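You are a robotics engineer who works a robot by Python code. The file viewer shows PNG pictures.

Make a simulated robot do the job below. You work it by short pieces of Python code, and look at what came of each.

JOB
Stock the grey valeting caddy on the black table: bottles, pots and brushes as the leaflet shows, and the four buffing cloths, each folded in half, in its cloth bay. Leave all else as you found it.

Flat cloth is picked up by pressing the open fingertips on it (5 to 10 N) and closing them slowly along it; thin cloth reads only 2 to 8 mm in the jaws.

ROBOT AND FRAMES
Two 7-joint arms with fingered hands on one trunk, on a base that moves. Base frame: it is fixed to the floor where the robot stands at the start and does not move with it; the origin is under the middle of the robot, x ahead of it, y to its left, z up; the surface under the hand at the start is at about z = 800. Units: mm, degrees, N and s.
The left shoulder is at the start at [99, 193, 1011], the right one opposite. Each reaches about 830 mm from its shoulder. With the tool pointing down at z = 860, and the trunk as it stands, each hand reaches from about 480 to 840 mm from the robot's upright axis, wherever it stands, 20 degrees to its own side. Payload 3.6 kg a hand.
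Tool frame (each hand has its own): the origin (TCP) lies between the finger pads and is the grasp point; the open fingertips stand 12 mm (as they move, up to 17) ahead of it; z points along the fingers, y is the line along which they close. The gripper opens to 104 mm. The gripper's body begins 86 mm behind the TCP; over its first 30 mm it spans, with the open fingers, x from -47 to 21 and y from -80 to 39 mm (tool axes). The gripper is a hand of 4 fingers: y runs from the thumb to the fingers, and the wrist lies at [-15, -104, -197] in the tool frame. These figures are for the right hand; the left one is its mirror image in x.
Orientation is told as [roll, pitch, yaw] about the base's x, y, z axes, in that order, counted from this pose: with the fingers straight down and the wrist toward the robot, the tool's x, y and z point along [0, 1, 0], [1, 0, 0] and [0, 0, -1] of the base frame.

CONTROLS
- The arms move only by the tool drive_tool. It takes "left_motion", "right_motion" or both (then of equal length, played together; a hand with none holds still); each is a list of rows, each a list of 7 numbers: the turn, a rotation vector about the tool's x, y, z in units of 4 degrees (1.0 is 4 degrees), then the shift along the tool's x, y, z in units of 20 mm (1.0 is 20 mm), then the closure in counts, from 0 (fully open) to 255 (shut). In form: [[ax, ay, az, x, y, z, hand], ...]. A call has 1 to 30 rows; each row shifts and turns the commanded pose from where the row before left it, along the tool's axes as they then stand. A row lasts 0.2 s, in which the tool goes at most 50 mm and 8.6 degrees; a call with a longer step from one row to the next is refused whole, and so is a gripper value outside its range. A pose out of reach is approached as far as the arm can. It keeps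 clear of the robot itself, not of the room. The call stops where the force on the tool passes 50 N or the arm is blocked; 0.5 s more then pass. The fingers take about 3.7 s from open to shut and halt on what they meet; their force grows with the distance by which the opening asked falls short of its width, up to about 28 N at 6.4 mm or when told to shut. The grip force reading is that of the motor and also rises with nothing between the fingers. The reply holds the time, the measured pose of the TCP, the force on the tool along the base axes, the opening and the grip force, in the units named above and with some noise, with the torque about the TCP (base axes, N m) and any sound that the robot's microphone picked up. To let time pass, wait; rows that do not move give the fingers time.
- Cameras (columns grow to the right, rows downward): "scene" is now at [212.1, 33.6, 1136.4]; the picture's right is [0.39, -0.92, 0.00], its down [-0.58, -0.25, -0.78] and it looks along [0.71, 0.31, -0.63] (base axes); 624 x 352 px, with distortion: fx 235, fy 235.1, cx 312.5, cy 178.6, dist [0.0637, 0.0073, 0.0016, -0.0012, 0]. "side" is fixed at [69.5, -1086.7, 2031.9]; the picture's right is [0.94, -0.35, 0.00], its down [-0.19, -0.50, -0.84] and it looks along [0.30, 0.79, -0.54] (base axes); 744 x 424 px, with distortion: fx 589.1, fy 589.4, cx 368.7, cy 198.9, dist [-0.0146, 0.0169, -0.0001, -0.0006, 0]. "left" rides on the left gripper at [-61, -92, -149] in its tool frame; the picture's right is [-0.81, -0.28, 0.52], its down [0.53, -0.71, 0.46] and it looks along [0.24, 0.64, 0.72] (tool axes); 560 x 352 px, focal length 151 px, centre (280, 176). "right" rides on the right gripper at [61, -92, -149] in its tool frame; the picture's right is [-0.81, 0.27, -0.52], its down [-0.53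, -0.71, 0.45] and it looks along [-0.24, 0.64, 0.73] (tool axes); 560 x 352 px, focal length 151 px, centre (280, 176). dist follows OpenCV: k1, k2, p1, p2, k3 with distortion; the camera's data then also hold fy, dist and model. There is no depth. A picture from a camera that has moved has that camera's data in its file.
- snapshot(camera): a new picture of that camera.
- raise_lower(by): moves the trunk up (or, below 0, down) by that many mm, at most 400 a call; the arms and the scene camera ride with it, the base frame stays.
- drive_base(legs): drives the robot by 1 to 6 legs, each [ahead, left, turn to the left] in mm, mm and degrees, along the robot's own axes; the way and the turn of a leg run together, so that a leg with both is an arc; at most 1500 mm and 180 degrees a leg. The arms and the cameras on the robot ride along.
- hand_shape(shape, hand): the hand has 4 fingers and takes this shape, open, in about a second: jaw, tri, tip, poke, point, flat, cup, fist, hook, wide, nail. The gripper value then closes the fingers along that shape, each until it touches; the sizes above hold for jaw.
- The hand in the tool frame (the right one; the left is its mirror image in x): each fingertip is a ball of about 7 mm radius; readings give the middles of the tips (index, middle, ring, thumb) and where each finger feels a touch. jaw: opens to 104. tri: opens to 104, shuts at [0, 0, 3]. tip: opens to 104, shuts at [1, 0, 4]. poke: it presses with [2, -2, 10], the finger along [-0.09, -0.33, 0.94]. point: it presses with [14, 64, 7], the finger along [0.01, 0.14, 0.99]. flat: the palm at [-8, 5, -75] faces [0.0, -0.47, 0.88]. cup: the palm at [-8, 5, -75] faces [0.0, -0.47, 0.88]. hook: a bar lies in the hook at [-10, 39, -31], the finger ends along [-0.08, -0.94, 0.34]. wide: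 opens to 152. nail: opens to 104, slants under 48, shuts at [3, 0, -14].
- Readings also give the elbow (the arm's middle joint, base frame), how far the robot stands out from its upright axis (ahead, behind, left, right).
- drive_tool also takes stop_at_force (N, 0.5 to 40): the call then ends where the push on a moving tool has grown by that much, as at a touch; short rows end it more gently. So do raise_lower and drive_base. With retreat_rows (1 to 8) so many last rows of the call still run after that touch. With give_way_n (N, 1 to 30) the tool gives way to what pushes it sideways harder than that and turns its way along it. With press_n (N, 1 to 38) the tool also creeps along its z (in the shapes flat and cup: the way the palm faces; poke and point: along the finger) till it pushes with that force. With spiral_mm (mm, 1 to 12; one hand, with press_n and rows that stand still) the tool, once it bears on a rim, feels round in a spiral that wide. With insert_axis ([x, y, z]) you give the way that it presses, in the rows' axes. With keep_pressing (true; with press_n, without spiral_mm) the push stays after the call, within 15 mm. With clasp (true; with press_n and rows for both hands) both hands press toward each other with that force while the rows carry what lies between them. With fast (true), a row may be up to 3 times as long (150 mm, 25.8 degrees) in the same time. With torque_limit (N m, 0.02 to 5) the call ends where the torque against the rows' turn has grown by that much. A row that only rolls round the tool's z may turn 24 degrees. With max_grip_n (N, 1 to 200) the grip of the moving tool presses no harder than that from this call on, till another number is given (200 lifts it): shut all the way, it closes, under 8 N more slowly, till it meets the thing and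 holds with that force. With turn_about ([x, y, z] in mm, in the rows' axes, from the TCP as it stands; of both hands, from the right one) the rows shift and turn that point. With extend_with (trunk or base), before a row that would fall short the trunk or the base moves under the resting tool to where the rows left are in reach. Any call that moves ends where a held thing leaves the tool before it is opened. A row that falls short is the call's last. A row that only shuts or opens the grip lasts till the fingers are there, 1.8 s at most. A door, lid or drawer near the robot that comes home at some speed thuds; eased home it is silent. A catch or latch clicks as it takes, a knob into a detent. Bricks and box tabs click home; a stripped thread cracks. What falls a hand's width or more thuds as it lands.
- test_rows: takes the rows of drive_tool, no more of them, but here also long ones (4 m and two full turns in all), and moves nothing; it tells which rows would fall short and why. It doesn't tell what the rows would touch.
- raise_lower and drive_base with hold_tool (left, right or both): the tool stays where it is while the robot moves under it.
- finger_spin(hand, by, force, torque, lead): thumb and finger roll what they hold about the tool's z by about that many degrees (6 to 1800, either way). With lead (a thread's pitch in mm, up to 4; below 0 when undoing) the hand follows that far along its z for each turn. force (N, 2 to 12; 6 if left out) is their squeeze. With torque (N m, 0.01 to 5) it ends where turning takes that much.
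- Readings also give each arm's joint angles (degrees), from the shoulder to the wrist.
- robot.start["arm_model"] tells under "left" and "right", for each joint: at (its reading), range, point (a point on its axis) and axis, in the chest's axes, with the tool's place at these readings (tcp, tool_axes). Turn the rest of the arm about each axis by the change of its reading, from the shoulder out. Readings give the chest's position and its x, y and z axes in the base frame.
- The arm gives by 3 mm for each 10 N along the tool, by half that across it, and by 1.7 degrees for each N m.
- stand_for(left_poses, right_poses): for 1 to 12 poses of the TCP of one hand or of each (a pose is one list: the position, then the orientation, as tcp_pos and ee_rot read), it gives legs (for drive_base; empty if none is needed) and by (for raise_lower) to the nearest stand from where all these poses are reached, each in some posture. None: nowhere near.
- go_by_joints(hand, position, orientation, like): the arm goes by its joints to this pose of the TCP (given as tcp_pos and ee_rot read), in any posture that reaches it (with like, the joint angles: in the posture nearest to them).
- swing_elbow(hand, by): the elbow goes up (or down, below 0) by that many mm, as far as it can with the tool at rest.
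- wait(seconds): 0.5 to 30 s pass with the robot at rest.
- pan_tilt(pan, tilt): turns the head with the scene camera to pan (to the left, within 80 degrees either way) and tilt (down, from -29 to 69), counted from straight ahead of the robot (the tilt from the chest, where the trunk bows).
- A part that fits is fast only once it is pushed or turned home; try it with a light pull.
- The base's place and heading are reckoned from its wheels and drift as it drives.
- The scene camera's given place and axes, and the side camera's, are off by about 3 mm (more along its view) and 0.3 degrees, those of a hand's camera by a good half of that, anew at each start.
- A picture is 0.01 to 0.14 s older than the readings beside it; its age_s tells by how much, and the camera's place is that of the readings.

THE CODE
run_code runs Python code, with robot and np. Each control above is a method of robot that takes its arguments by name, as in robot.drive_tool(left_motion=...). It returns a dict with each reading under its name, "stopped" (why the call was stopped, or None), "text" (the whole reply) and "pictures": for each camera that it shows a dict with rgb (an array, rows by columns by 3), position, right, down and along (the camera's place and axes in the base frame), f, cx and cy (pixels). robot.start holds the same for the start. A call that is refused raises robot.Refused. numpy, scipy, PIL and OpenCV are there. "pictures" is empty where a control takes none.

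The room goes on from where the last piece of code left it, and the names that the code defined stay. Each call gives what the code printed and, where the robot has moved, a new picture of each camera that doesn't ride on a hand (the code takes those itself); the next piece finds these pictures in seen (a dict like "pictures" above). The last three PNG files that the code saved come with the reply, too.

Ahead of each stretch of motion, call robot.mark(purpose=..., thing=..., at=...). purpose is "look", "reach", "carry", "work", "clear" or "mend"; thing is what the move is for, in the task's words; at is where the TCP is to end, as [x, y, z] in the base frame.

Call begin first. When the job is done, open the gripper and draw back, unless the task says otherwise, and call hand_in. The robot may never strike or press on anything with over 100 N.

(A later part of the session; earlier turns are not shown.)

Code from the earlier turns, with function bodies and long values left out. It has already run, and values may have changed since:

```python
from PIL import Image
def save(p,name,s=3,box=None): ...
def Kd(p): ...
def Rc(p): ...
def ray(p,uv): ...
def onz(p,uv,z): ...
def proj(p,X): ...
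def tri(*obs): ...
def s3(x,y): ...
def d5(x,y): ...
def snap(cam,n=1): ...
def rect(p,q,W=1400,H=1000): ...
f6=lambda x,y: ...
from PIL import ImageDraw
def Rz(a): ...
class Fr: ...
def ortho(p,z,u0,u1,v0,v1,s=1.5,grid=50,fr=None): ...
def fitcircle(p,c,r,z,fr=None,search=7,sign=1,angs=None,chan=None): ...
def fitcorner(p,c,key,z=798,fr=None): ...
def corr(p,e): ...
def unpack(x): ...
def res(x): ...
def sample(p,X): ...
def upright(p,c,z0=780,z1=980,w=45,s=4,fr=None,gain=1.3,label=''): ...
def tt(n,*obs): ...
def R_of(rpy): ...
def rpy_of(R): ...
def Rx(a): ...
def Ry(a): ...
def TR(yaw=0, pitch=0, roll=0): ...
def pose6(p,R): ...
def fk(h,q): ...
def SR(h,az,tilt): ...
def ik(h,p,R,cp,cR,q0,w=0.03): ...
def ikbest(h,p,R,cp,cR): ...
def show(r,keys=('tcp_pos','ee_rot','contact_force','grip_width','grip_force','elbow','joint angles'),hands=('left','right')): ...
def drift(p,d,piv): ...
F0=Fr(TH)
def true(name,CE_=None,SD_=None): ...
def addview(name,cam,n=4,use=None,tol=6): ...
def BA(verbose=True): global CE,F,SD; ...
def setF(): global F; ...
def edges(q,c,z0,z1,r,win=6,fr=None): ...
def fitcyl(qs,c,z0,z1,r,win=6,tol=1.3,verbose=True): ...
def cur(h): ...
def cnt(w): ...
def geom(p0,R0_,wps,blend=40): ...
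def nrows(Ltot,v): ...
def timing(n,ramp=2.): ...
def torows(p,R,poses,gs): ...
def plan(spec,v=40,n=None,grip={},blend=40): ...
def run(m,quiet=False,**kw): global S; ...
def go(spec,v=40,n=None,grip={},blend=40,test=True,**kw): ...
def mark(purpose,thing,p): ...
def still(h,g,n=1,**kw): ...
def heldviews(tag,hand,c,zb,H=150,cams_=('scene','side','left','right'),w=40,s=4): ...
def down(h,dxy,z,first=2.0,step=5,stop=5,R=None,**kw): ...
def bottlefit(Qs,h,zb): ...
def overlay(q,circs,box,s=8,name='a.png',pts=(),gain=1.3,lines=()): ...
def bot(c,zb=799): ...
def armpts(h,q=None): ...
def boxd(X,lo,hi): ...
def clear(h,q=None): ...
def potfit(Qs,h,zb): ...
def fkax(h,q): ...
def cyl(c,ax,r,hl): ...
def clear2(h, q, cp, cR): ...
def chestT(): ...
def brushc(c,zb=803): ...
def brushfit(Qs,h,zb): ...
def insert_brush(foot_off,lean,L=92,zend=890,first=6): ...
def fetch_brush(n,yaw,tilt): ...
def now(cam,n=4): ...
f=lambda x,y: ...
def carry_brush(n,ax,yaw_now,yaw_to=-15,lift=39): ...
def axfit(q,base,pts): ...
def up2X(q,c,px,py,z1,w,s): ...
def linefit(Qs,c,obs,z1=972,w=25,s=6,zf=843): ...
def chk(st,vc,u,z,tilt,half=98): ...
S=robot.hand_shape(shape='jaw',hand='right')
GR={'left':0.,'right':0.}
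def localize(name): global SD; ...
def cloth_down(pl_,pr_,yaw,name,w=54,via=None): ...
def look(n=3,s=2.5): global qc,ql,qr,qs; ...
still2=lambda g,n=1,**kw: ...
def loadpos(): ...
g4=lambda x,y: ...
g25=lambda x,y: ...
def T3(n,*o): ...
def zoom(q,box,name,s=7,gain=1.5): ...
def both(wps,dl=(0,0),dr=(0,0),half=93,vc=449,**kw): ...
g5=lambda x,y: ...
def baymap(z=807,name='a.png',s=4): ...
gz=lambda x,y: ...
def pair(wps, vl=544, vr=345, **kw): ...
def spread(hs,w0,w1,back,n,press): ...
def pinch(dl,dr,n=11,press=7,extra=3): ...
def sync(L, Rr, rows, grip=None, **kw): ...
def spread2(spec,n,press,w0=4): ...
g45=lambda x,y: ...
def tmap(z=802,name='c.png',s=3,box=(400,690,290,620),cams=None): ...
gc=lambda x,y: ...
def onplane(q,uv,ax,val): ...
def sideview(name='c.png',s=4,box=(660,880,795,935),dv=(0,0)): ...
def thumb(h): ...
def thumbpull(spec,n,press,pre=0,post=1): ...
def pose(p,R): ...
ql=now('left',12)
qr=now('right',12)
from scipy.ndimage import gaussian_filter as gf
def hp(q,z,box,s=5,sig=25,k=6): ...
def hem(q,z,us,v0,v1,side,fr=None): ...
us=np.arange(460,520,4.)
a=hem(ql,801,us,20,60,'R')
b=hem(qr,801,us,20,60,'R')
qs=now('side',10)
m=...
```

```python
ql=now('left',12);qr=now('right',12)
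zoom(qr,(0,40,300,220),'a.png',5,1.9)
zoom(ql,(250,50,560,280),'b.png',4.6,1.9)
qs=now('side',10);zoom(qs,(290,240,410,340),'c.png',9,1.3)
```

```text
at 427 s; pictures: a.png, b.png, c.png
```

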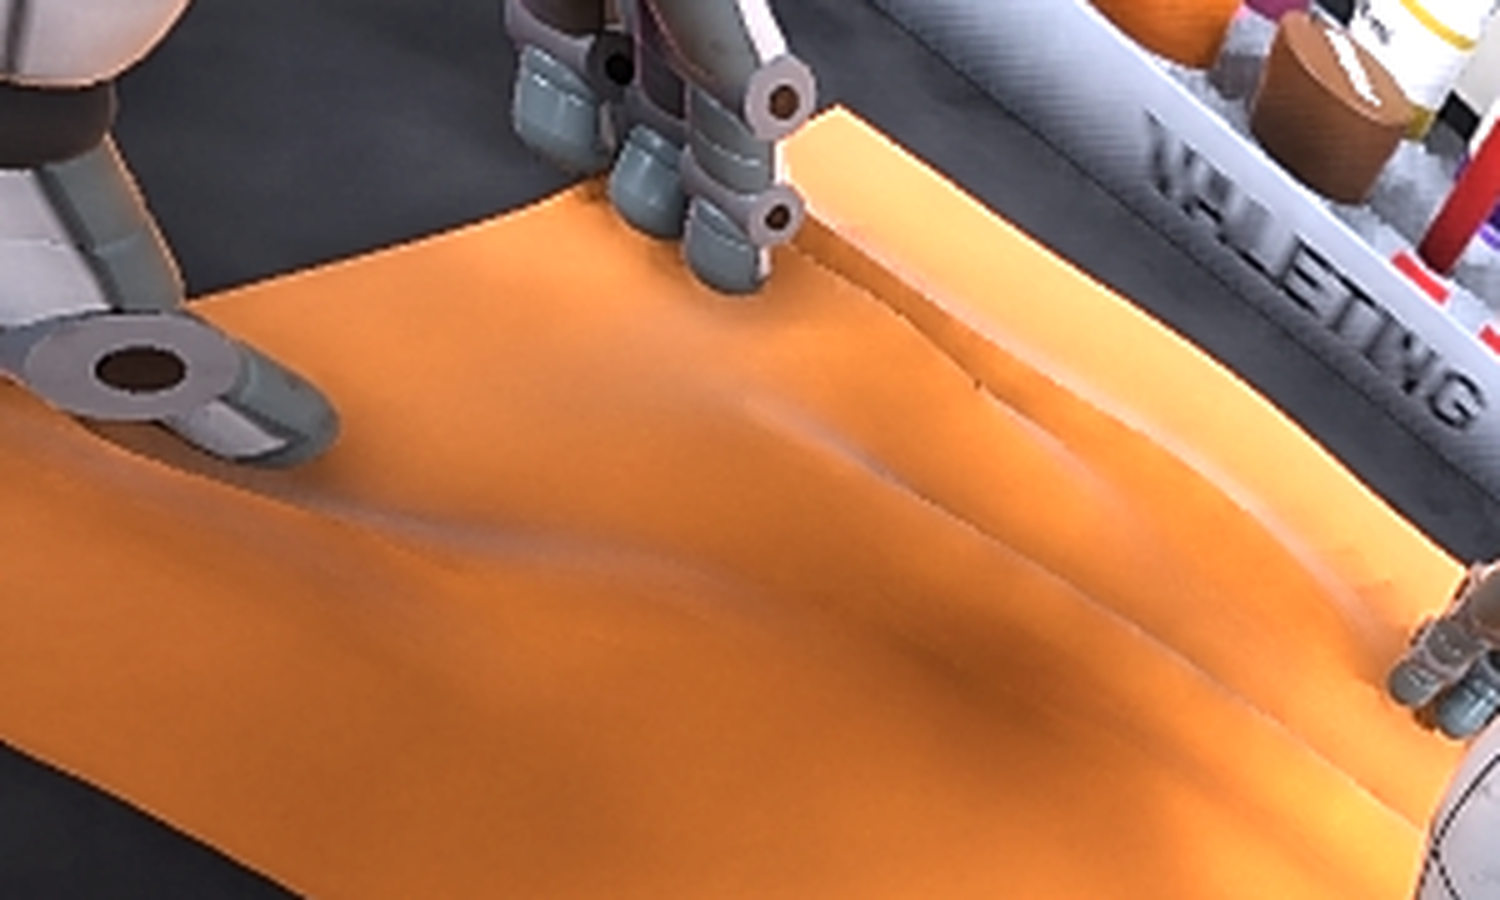

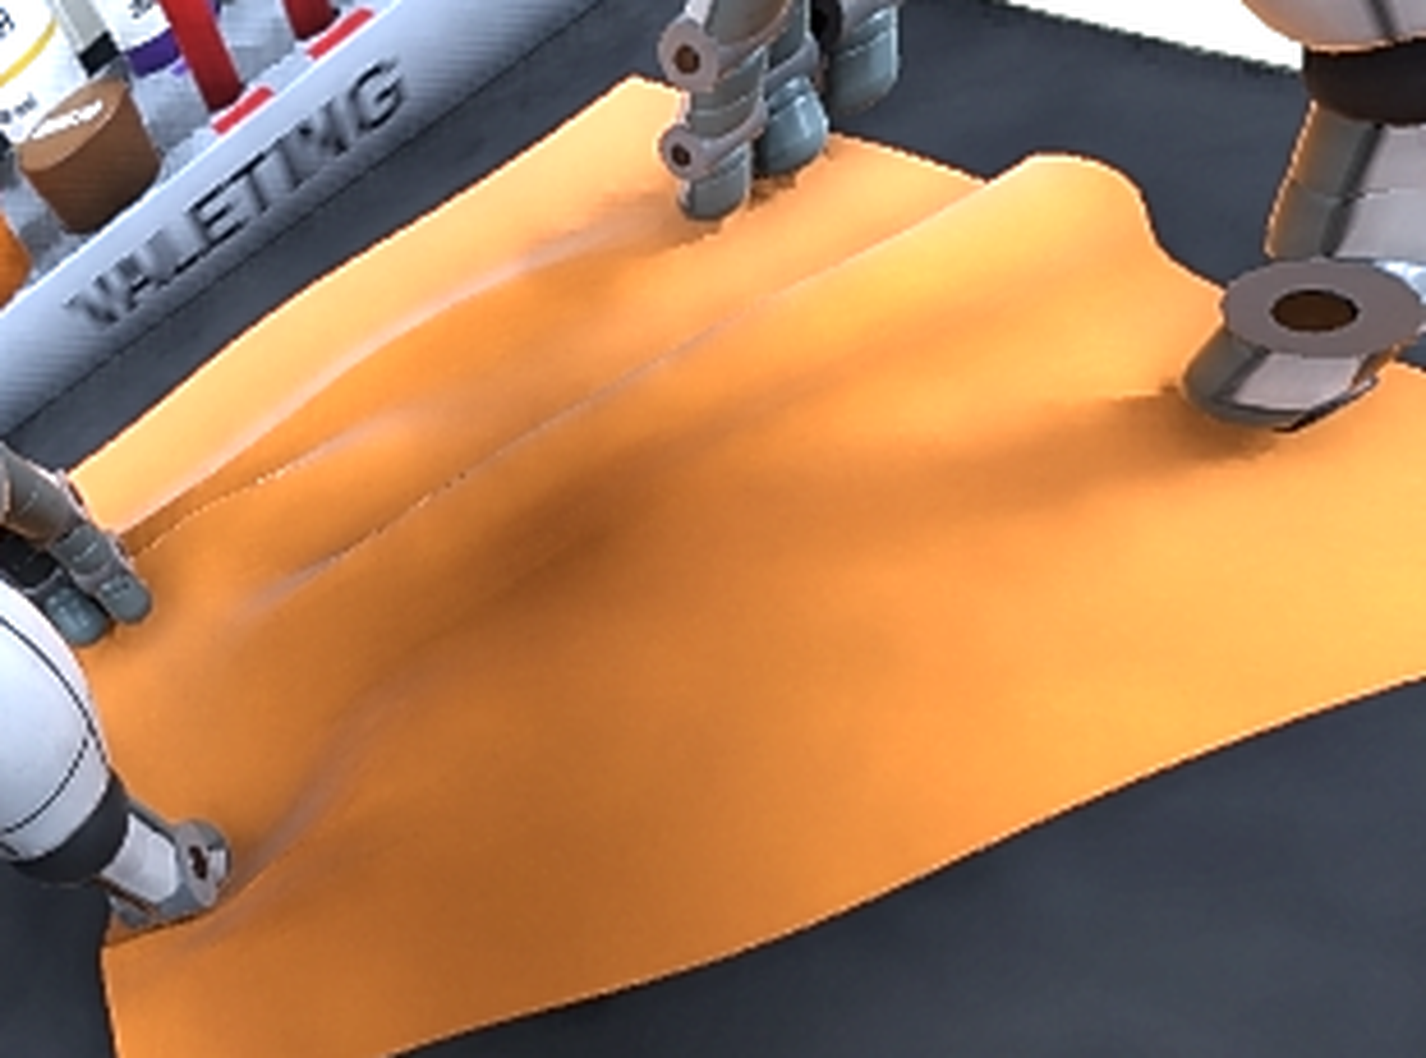

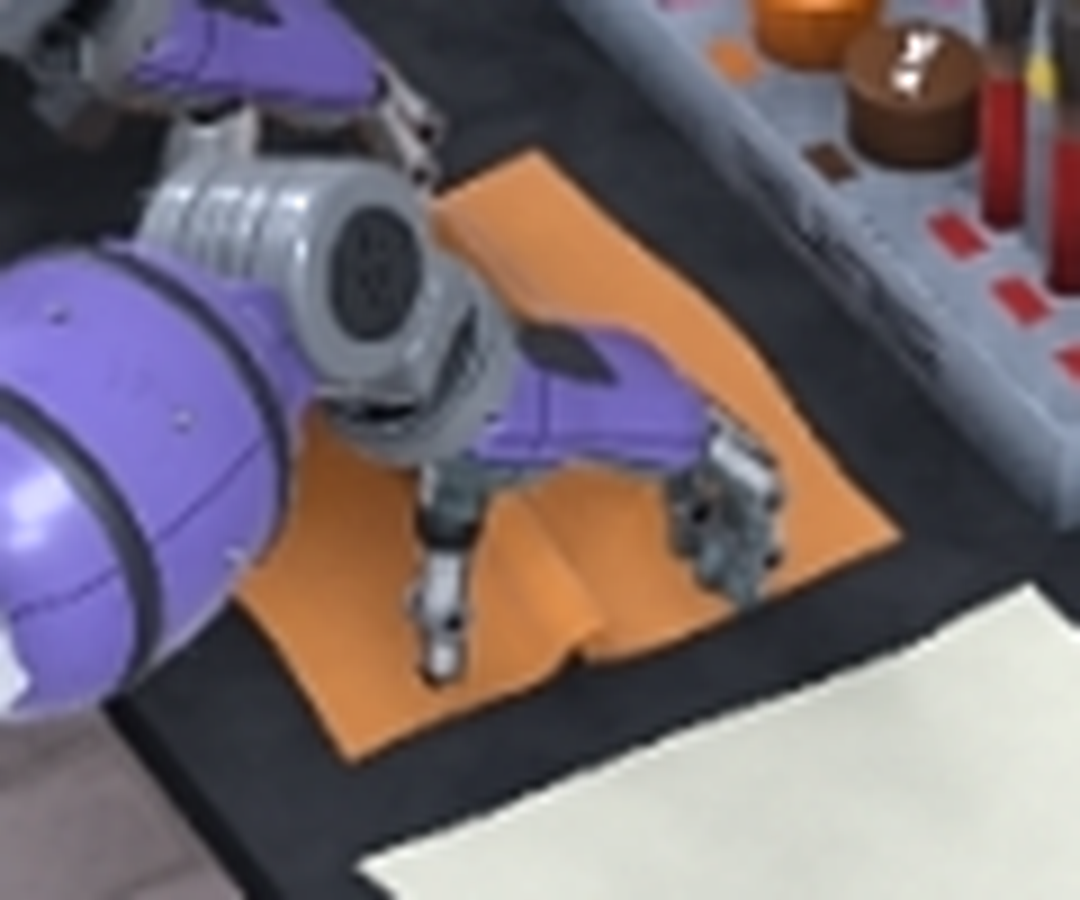

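```python
mark('mend','orange buffing cloth',(470,60,816))
th=thumb('right');R=TR(0,-5);tp=np.array(S['right_fingertips'][3])
go({'right':[(th-R@tp+[0,0,0.3],R)]},n=2,grip={'right':cnt(86)})
thumbpull({'right':(-44,0,104)},8,4,pre=0,post=0)
print(thumb('right'));loadpos()
look();tmap(801,'c.png',2.2,box=(360,670,10,310))
```

```text
t 428.2 stopped: None
  right T [506.4  60.1 815.4] rpy [ 0.2 -4.4  0.1] F [ 1.3 -0.7  7.7] w 87.9 g 0.1 elb [ 117.  -60. 1014.] q [ 121.   94.  -86.  120. -113.   52. -145.]
    right joints allow a turn about the tool's z of : [330.0, -10.0]
t 430.3 stopped: None
  right T [472.   59.8 813.8] rpy [ 0.1 -4.4  0.2] F [ 2.6 -2.1  4.7] w 97.7 g 0.0 elb [  83.  -59. 1019.] q [ 119.  100.  -85.  126. -113.   51. -145.]
    right joints allow a turn about the tool's z of : [60.0, -10.0]
[417.5  61.9 808.6]
left load at du -18 dv 5 [[-5.9, 26.7, 4.3], [11.5, 28.5, 4.5], [28.2, 21.8, 0.1], [-0.4, -34.1, 2.9]] None
right load at du -33 dv 0 [[6.1, 58.6, 2.8], [-10.9, 59.5, 4.2], [-27.9, 59.9, 0.9], [2.2, -54.7, 1.0]] None
at 431 s; pictures: scene, side, a.png, b.png, c.png
```

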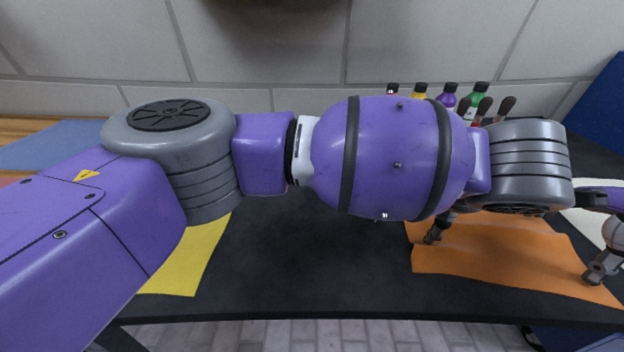

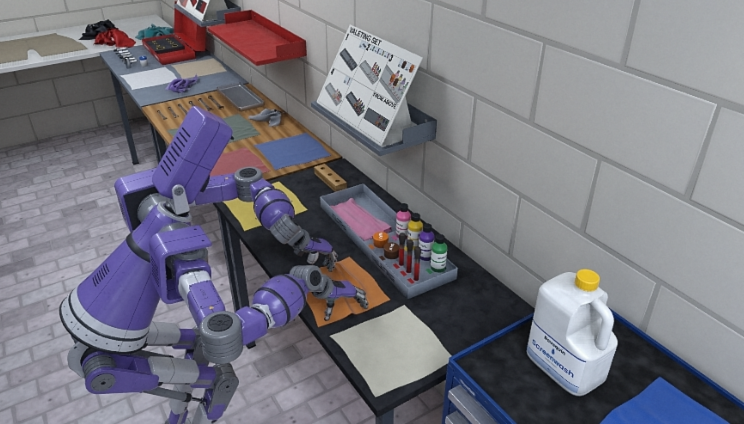

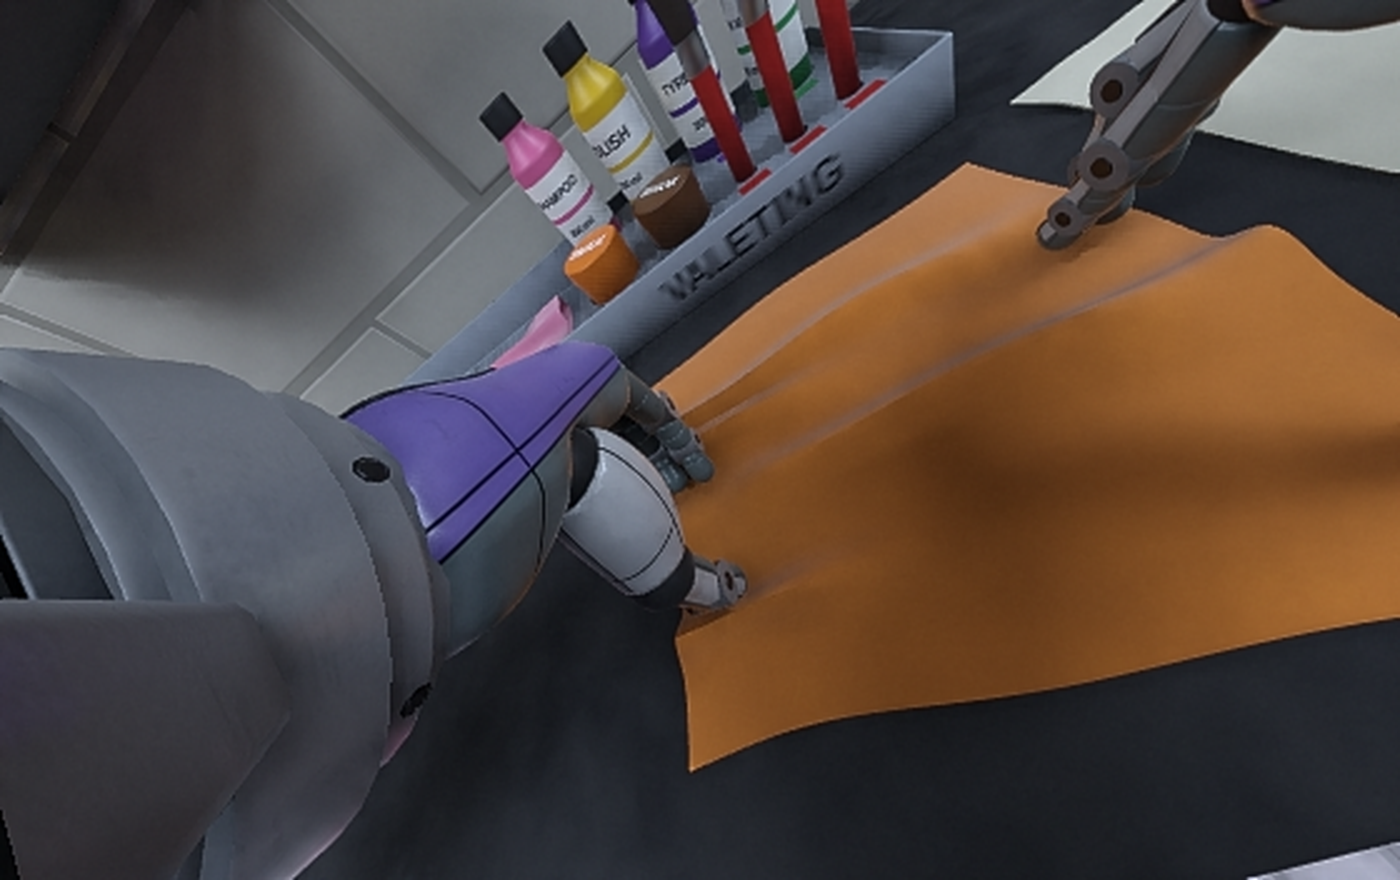

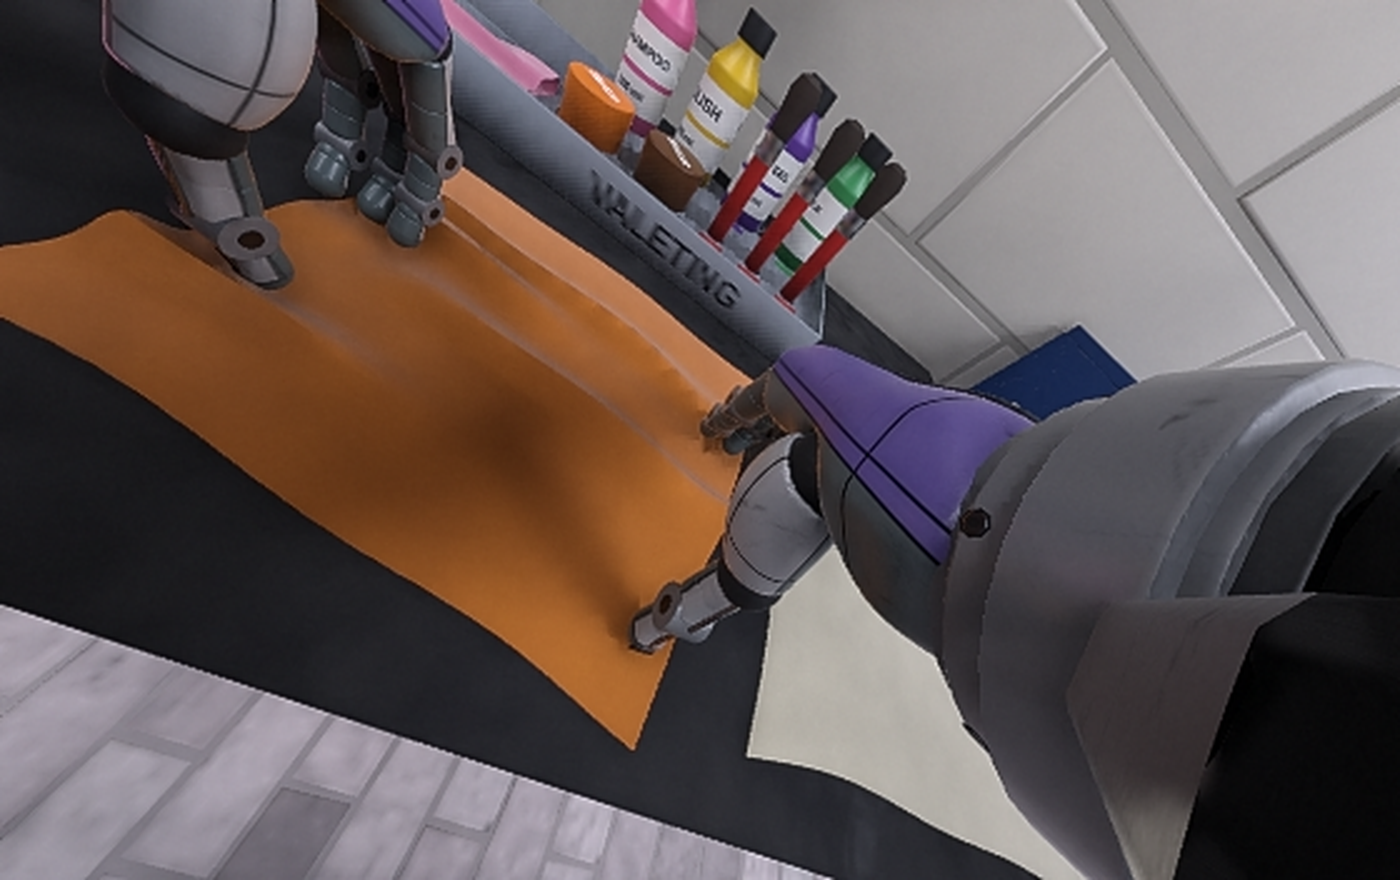

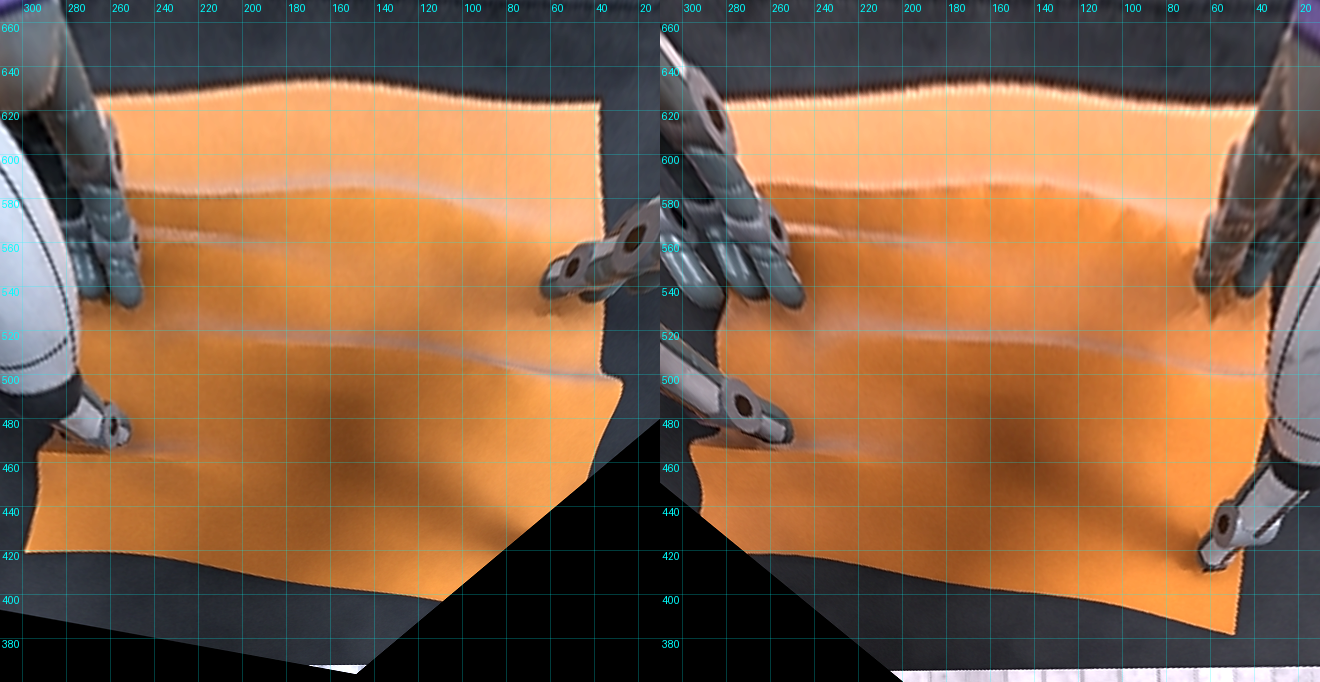

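```python
mark('mend','orange buffing cloth',(512,62,812))
sync([((507,255,826),1),((515,256,827),0.3),((515,256,815),0.2)],[((474,60,827),3),((512,62,827),0),((512,62,814),-0.3)],[2,9,3],
     grip={'left':([0,2,8,14],[cnt(60),cnt(60),cnt(30),cnt(30)]),'right':([0,2,11,14],[0,0,cnt(30),cnt(30)])})
print(S['left_fingertips'],S['right_fingertips'])
look();tmap(801,'c.png',2.2,box=(360,670,10,310))
```

```text
t 434.2 stopped: None
  left T [516.  256.4 813.9] rpy [ 0.1 -0.8  0.2] F [-0.6 -0.2  2. ] w 29.6 g 0.1 elb [ 406.  560. 1013.] q [127. -10. -91.  86.  52. -93.  94.]
  right T [511.1  61.8 812.3] rpy [ 0.3 -0.2 -0.4] F [-0.5 -0.2  2.7] w 29.0 g 0.1 elb [ 136.  -58. 1013.] q [ 118.   90.  -82.  117. -110.   57. -146.]
    left joints allow a turn about the tool's z of : [140.0, -30.0]
    right joints allow a turn about the tool's z of : [330.0, -10.0]
[[-5.5, 22.2, 4.2], [11.0, 21.9, 3.9], [28.2, 21.8, 0.1], [-0.4, -22.8, 2.9]] [[6.0, 22.6, 4.4], [-10.9, 22.0, 4.0], [-27.8, 22.6, 0.5], [0.3, -23.3, 2.4]]
at 434 s; pictures: scene, side, a.png, b.png, c.png
```

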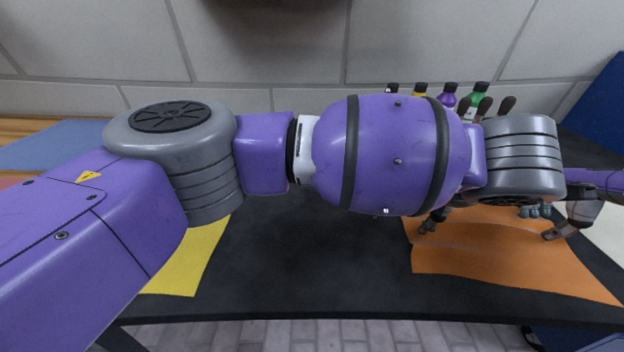

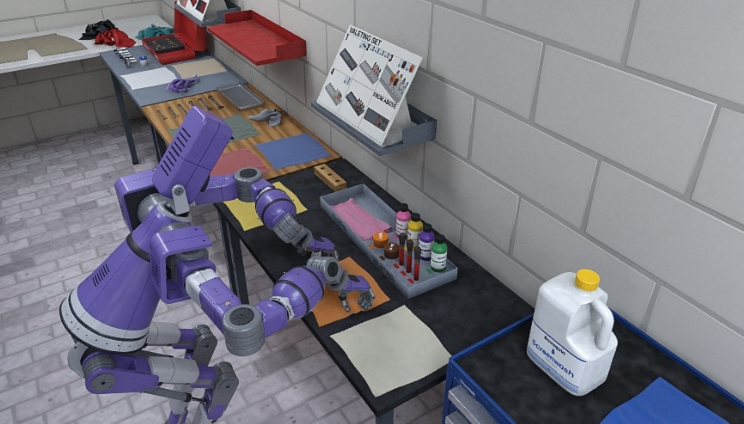

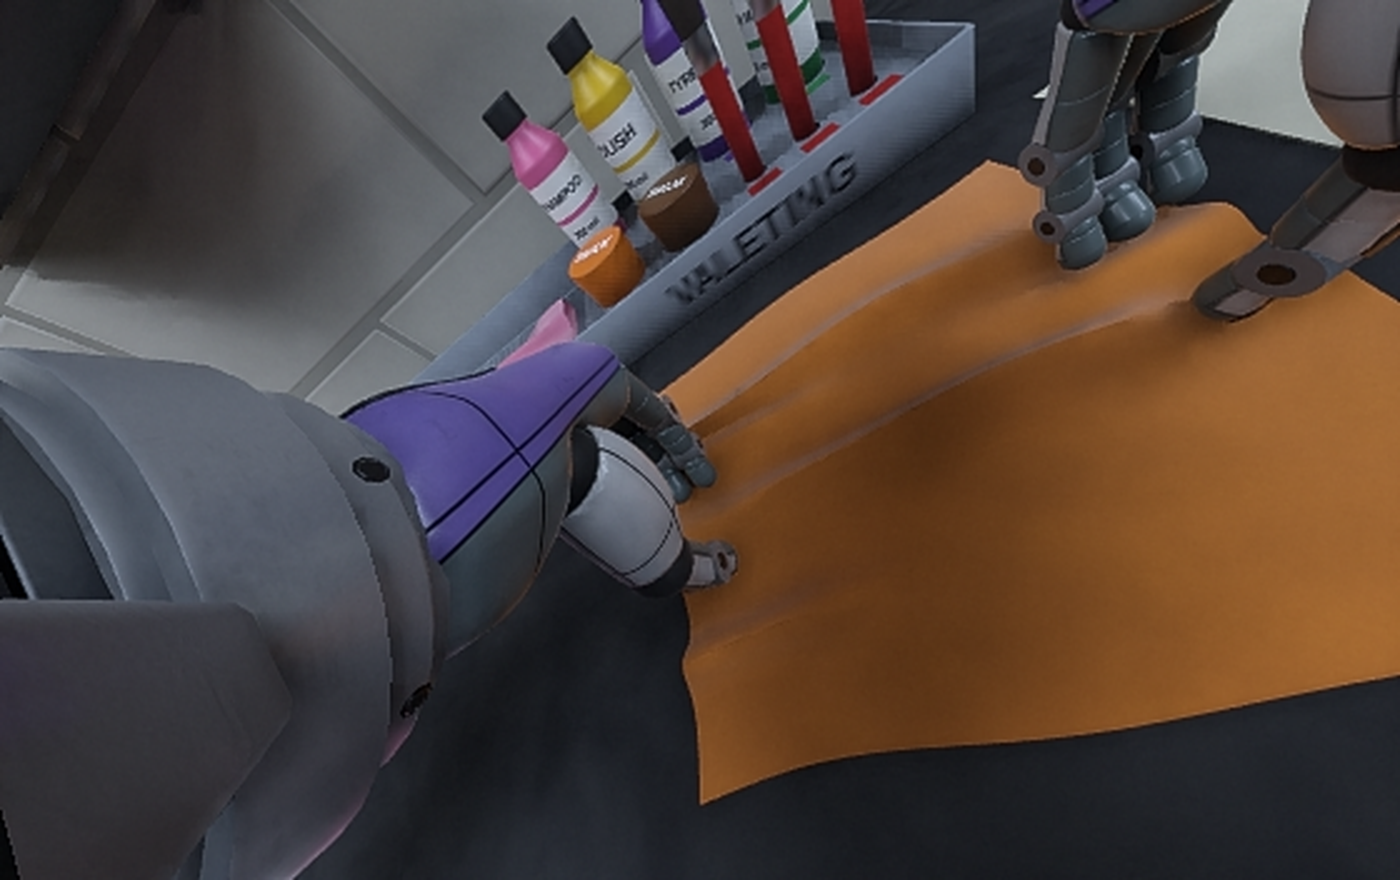

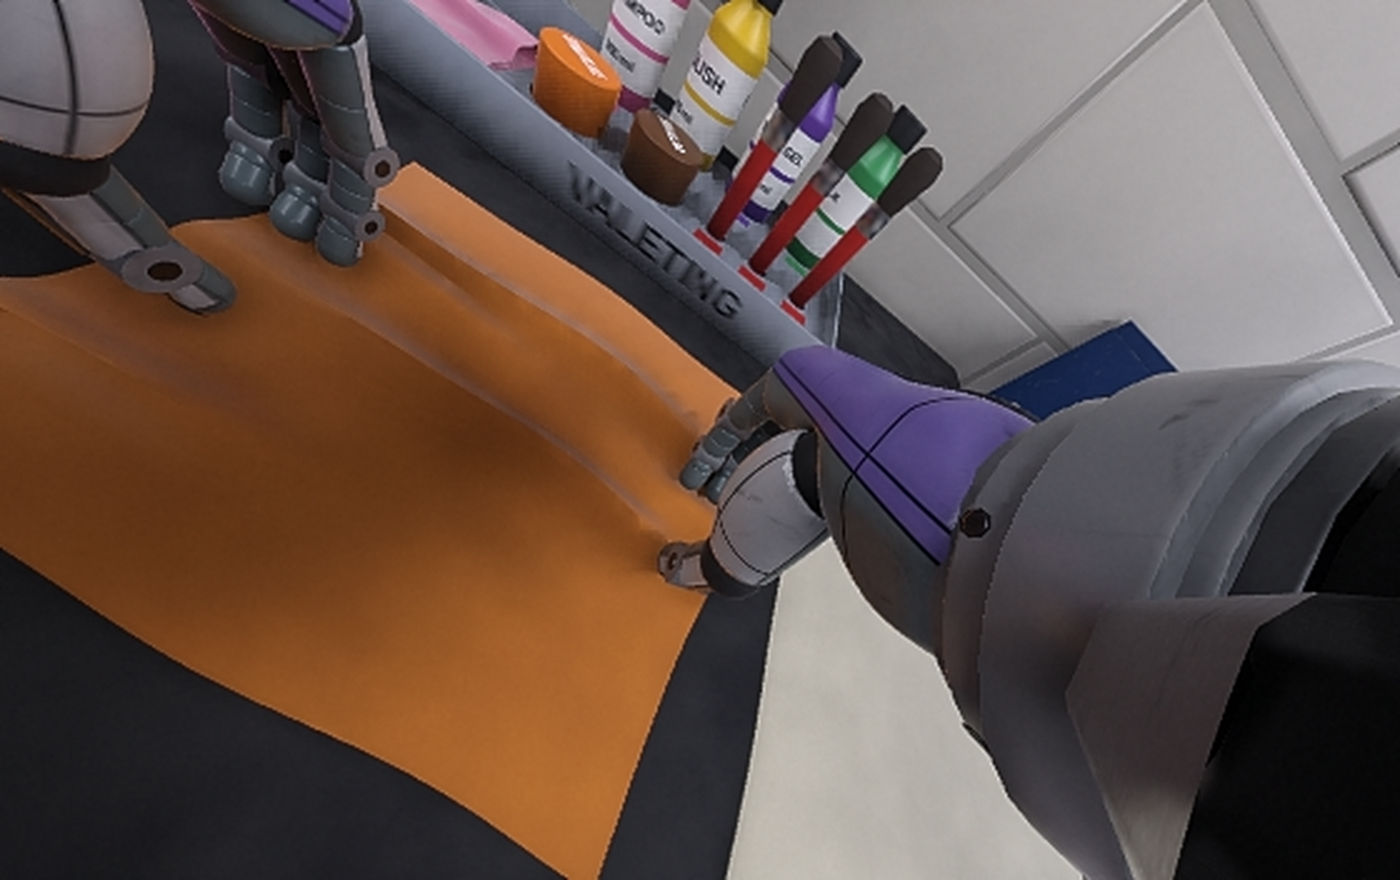

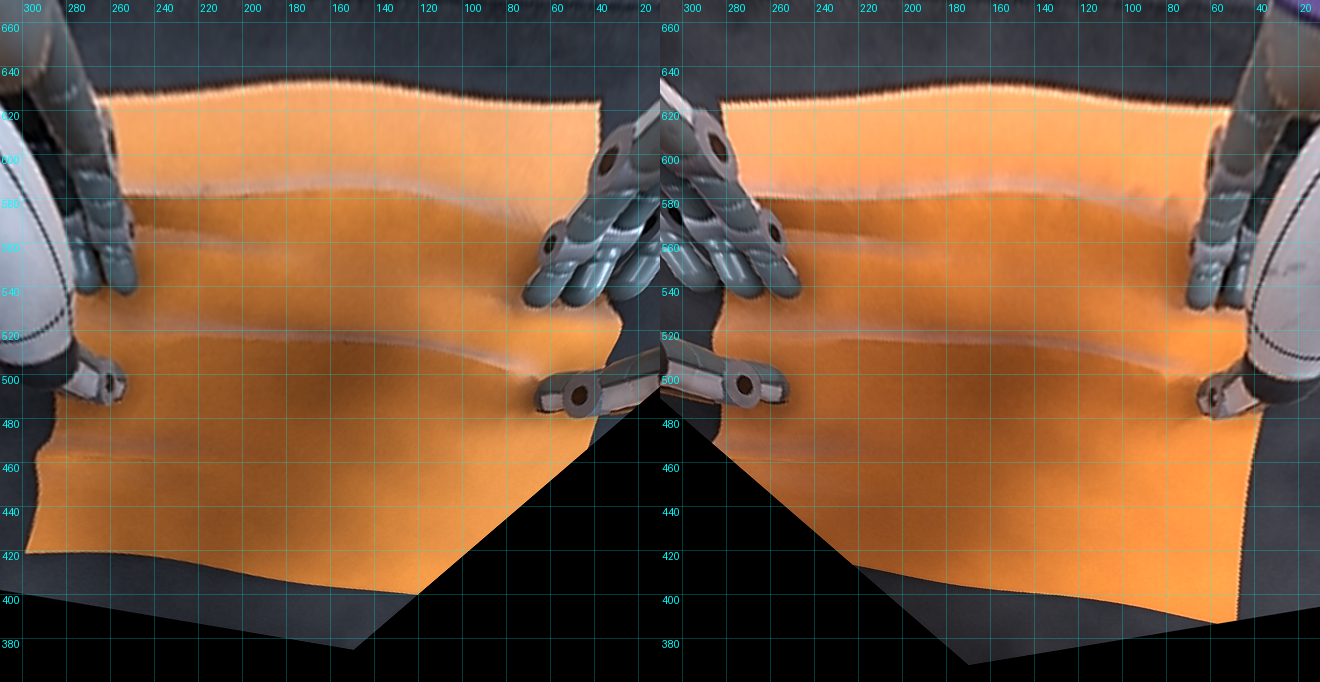

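```python
def pinch2(w,press=7,npre=2,n=6,extra=2,hs=('left','right'),d=0):
    rows=[[0,0,0,0,0,0.005,cnt(w)]]*npre+[[0,0,0,0,d/n/20,0,255.]]*n+[[0,0,0,0,0,0,255.]]*extra
    run({h+'_motion':rows for h in hs},press_n=press)
    print(S['left_fingertips'],S['right_fingertips'])
pinch2(30)
look();tmap(801,'c.png',2.2,box=(360,670,10,310))
```

```text
t 437.2 stopped: stopped in row 3 (left hand): the held thing left the tool; the commanded pose is now the measured one
  left T [516.6 257.4 812.2] rpy [ 0.2 -0.8  0.3] F [-0.9  1.4  6. ] w 0.0 g 0.0 elb [ 406.  561. 1011.] q [127. -10. -91.  86.  52. -93.  94.]
  right T [510.5  63.  812.6] rpy [ 0.2 -0.2 -0.4] F [-0.3 -1.   3. ] w 0.0 g 27.9 elb [ 136.  -58. 1013.] q [ 118.   90.  -81.  117. -110.   57. -146.]
    left joints allow a turn about the tool's z of : [140.0, -30.0]
    right joints allow a turn about the tool's z of : [330.0, -10.0]
    stopped in row 3 (left hand) : the held thing left the tool; the commanded pose is now the measured one
[[-6.3, -2.1, 1.5], [10.4, 7.7, 2.1], [27.1, 0.2, -0.6], [4.4, -2.6, 1.6]] [[5.9, 0.8, 4.0], [-9.7, 1.6, 4.0], [-28.4, -0.4, 0.8], [-0.4, -10.7, 2.5]]
at 438 s; pictures: scene, side, a.png, b.png, c.png
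```

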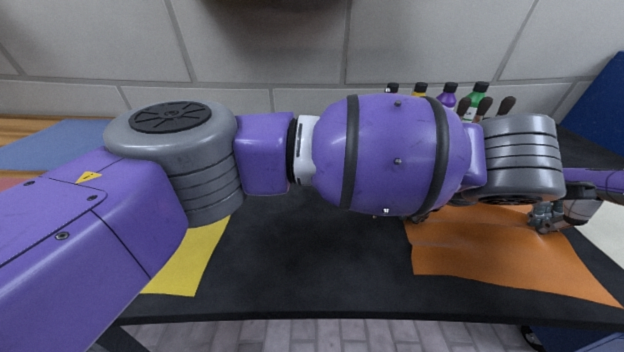

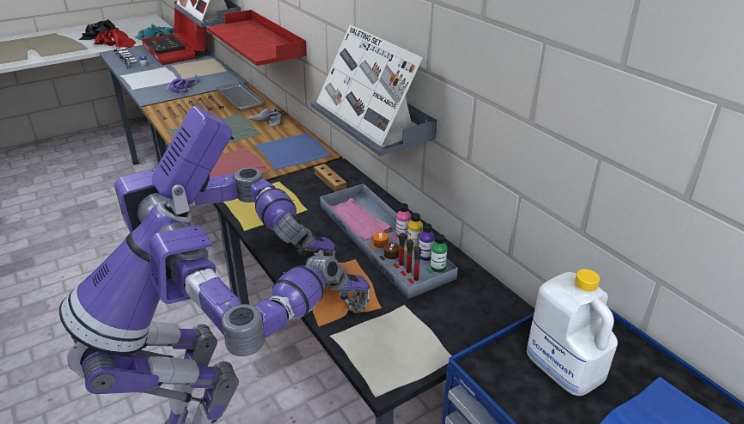

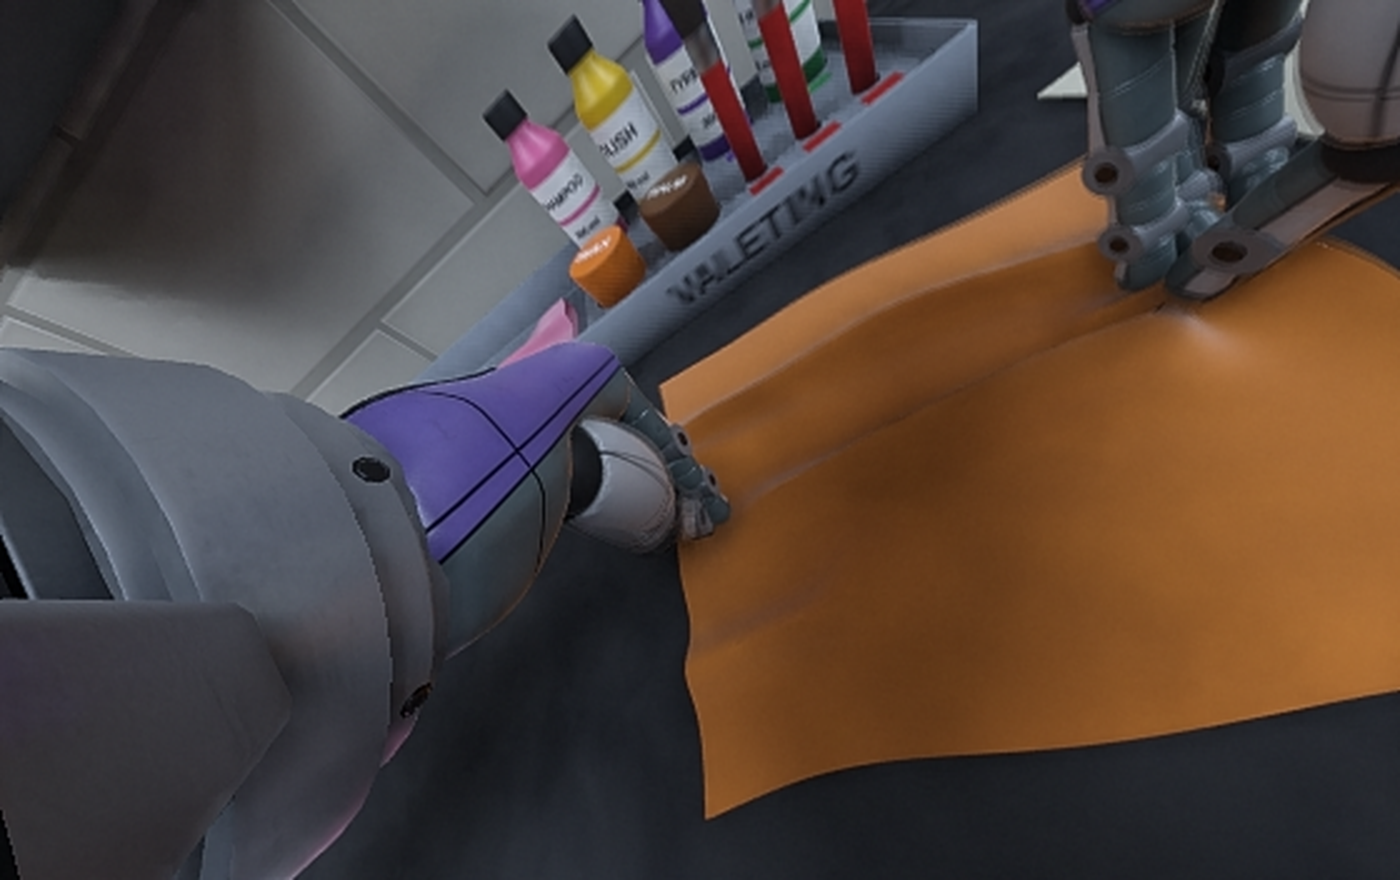

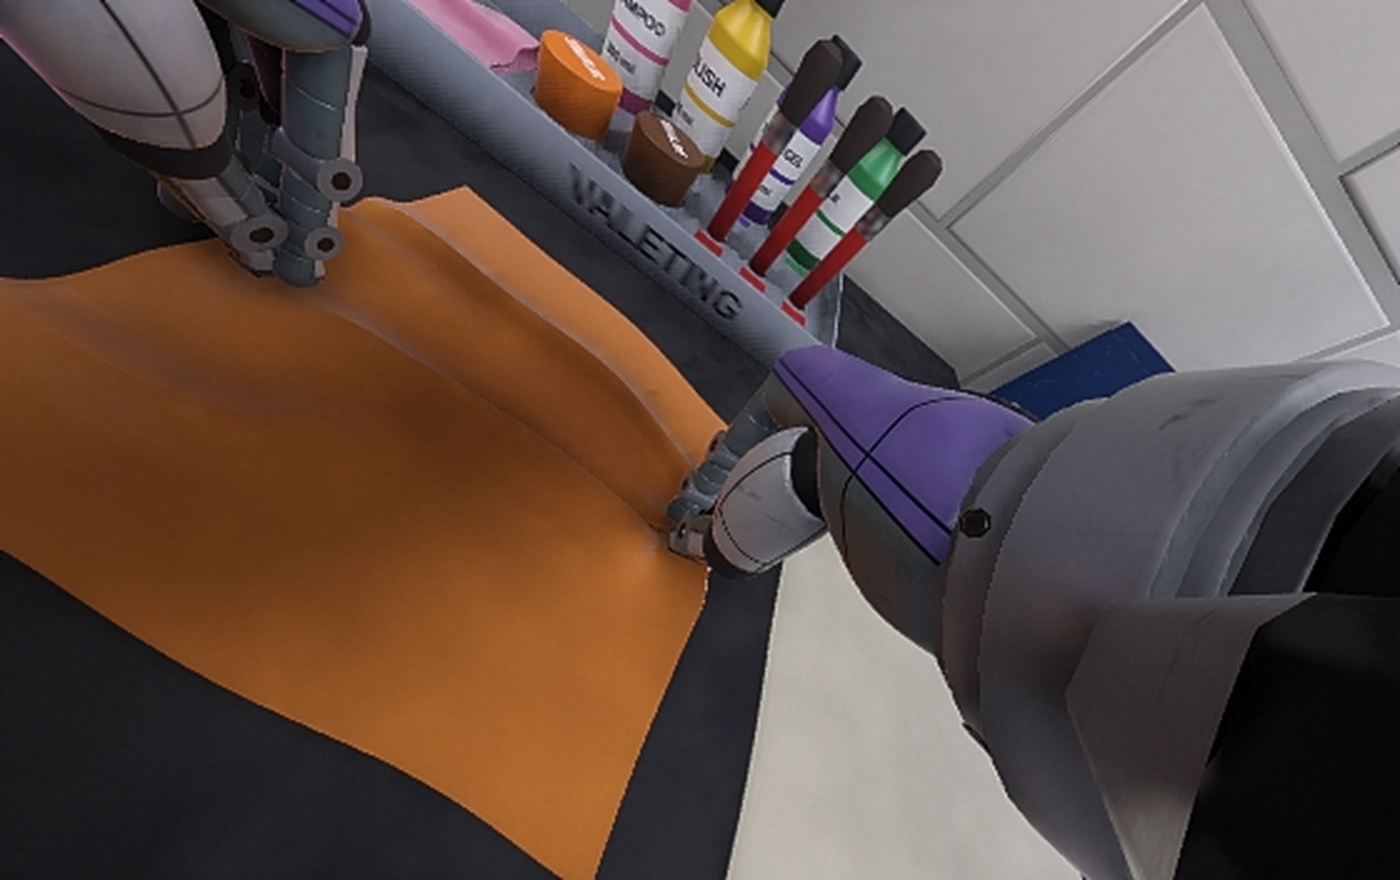

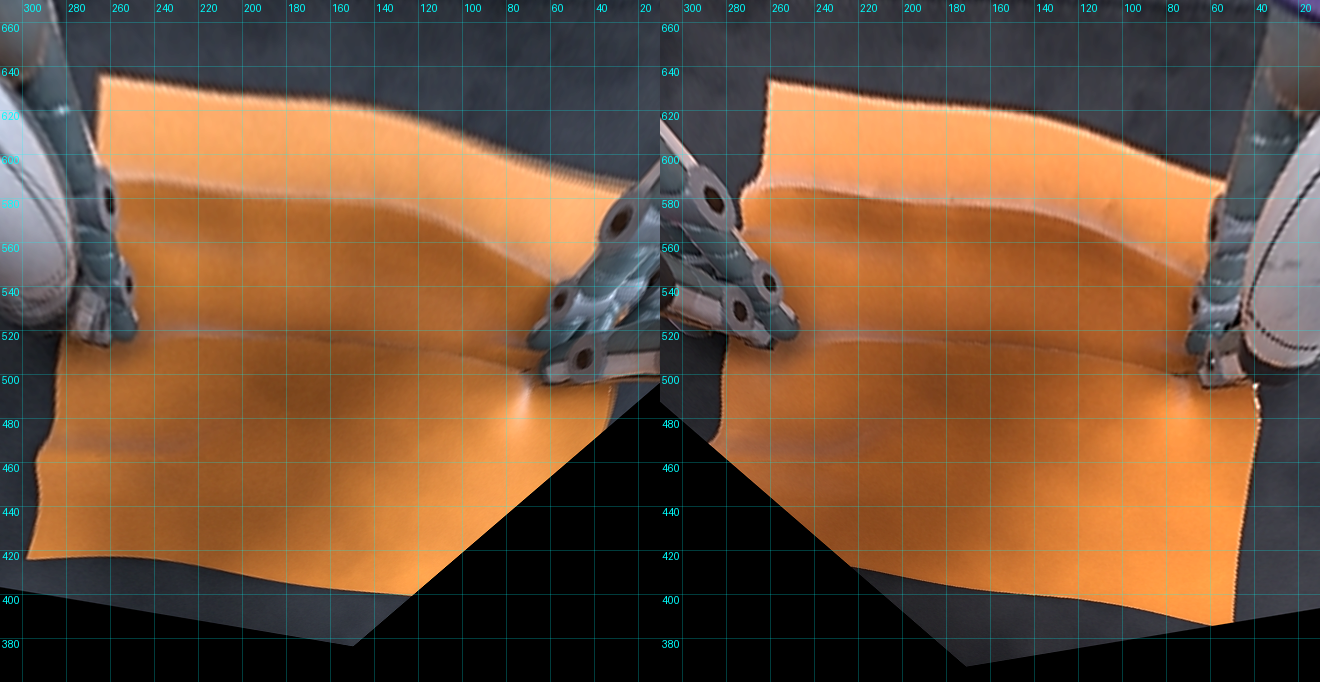

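```python
ql=now('left',12);qr=now('right',12)
zoom(ql,(400,40,560,170),'a.png',8,1.9)
zoom(qr,(230,160,330,260),'b.png',10,1.9)
qs=now('side',10);zoom(qs,(290,240,410,340),'c.png',9,1.3)
```

```text
at 438 s; pictures: a.png, b.png, c.png
```

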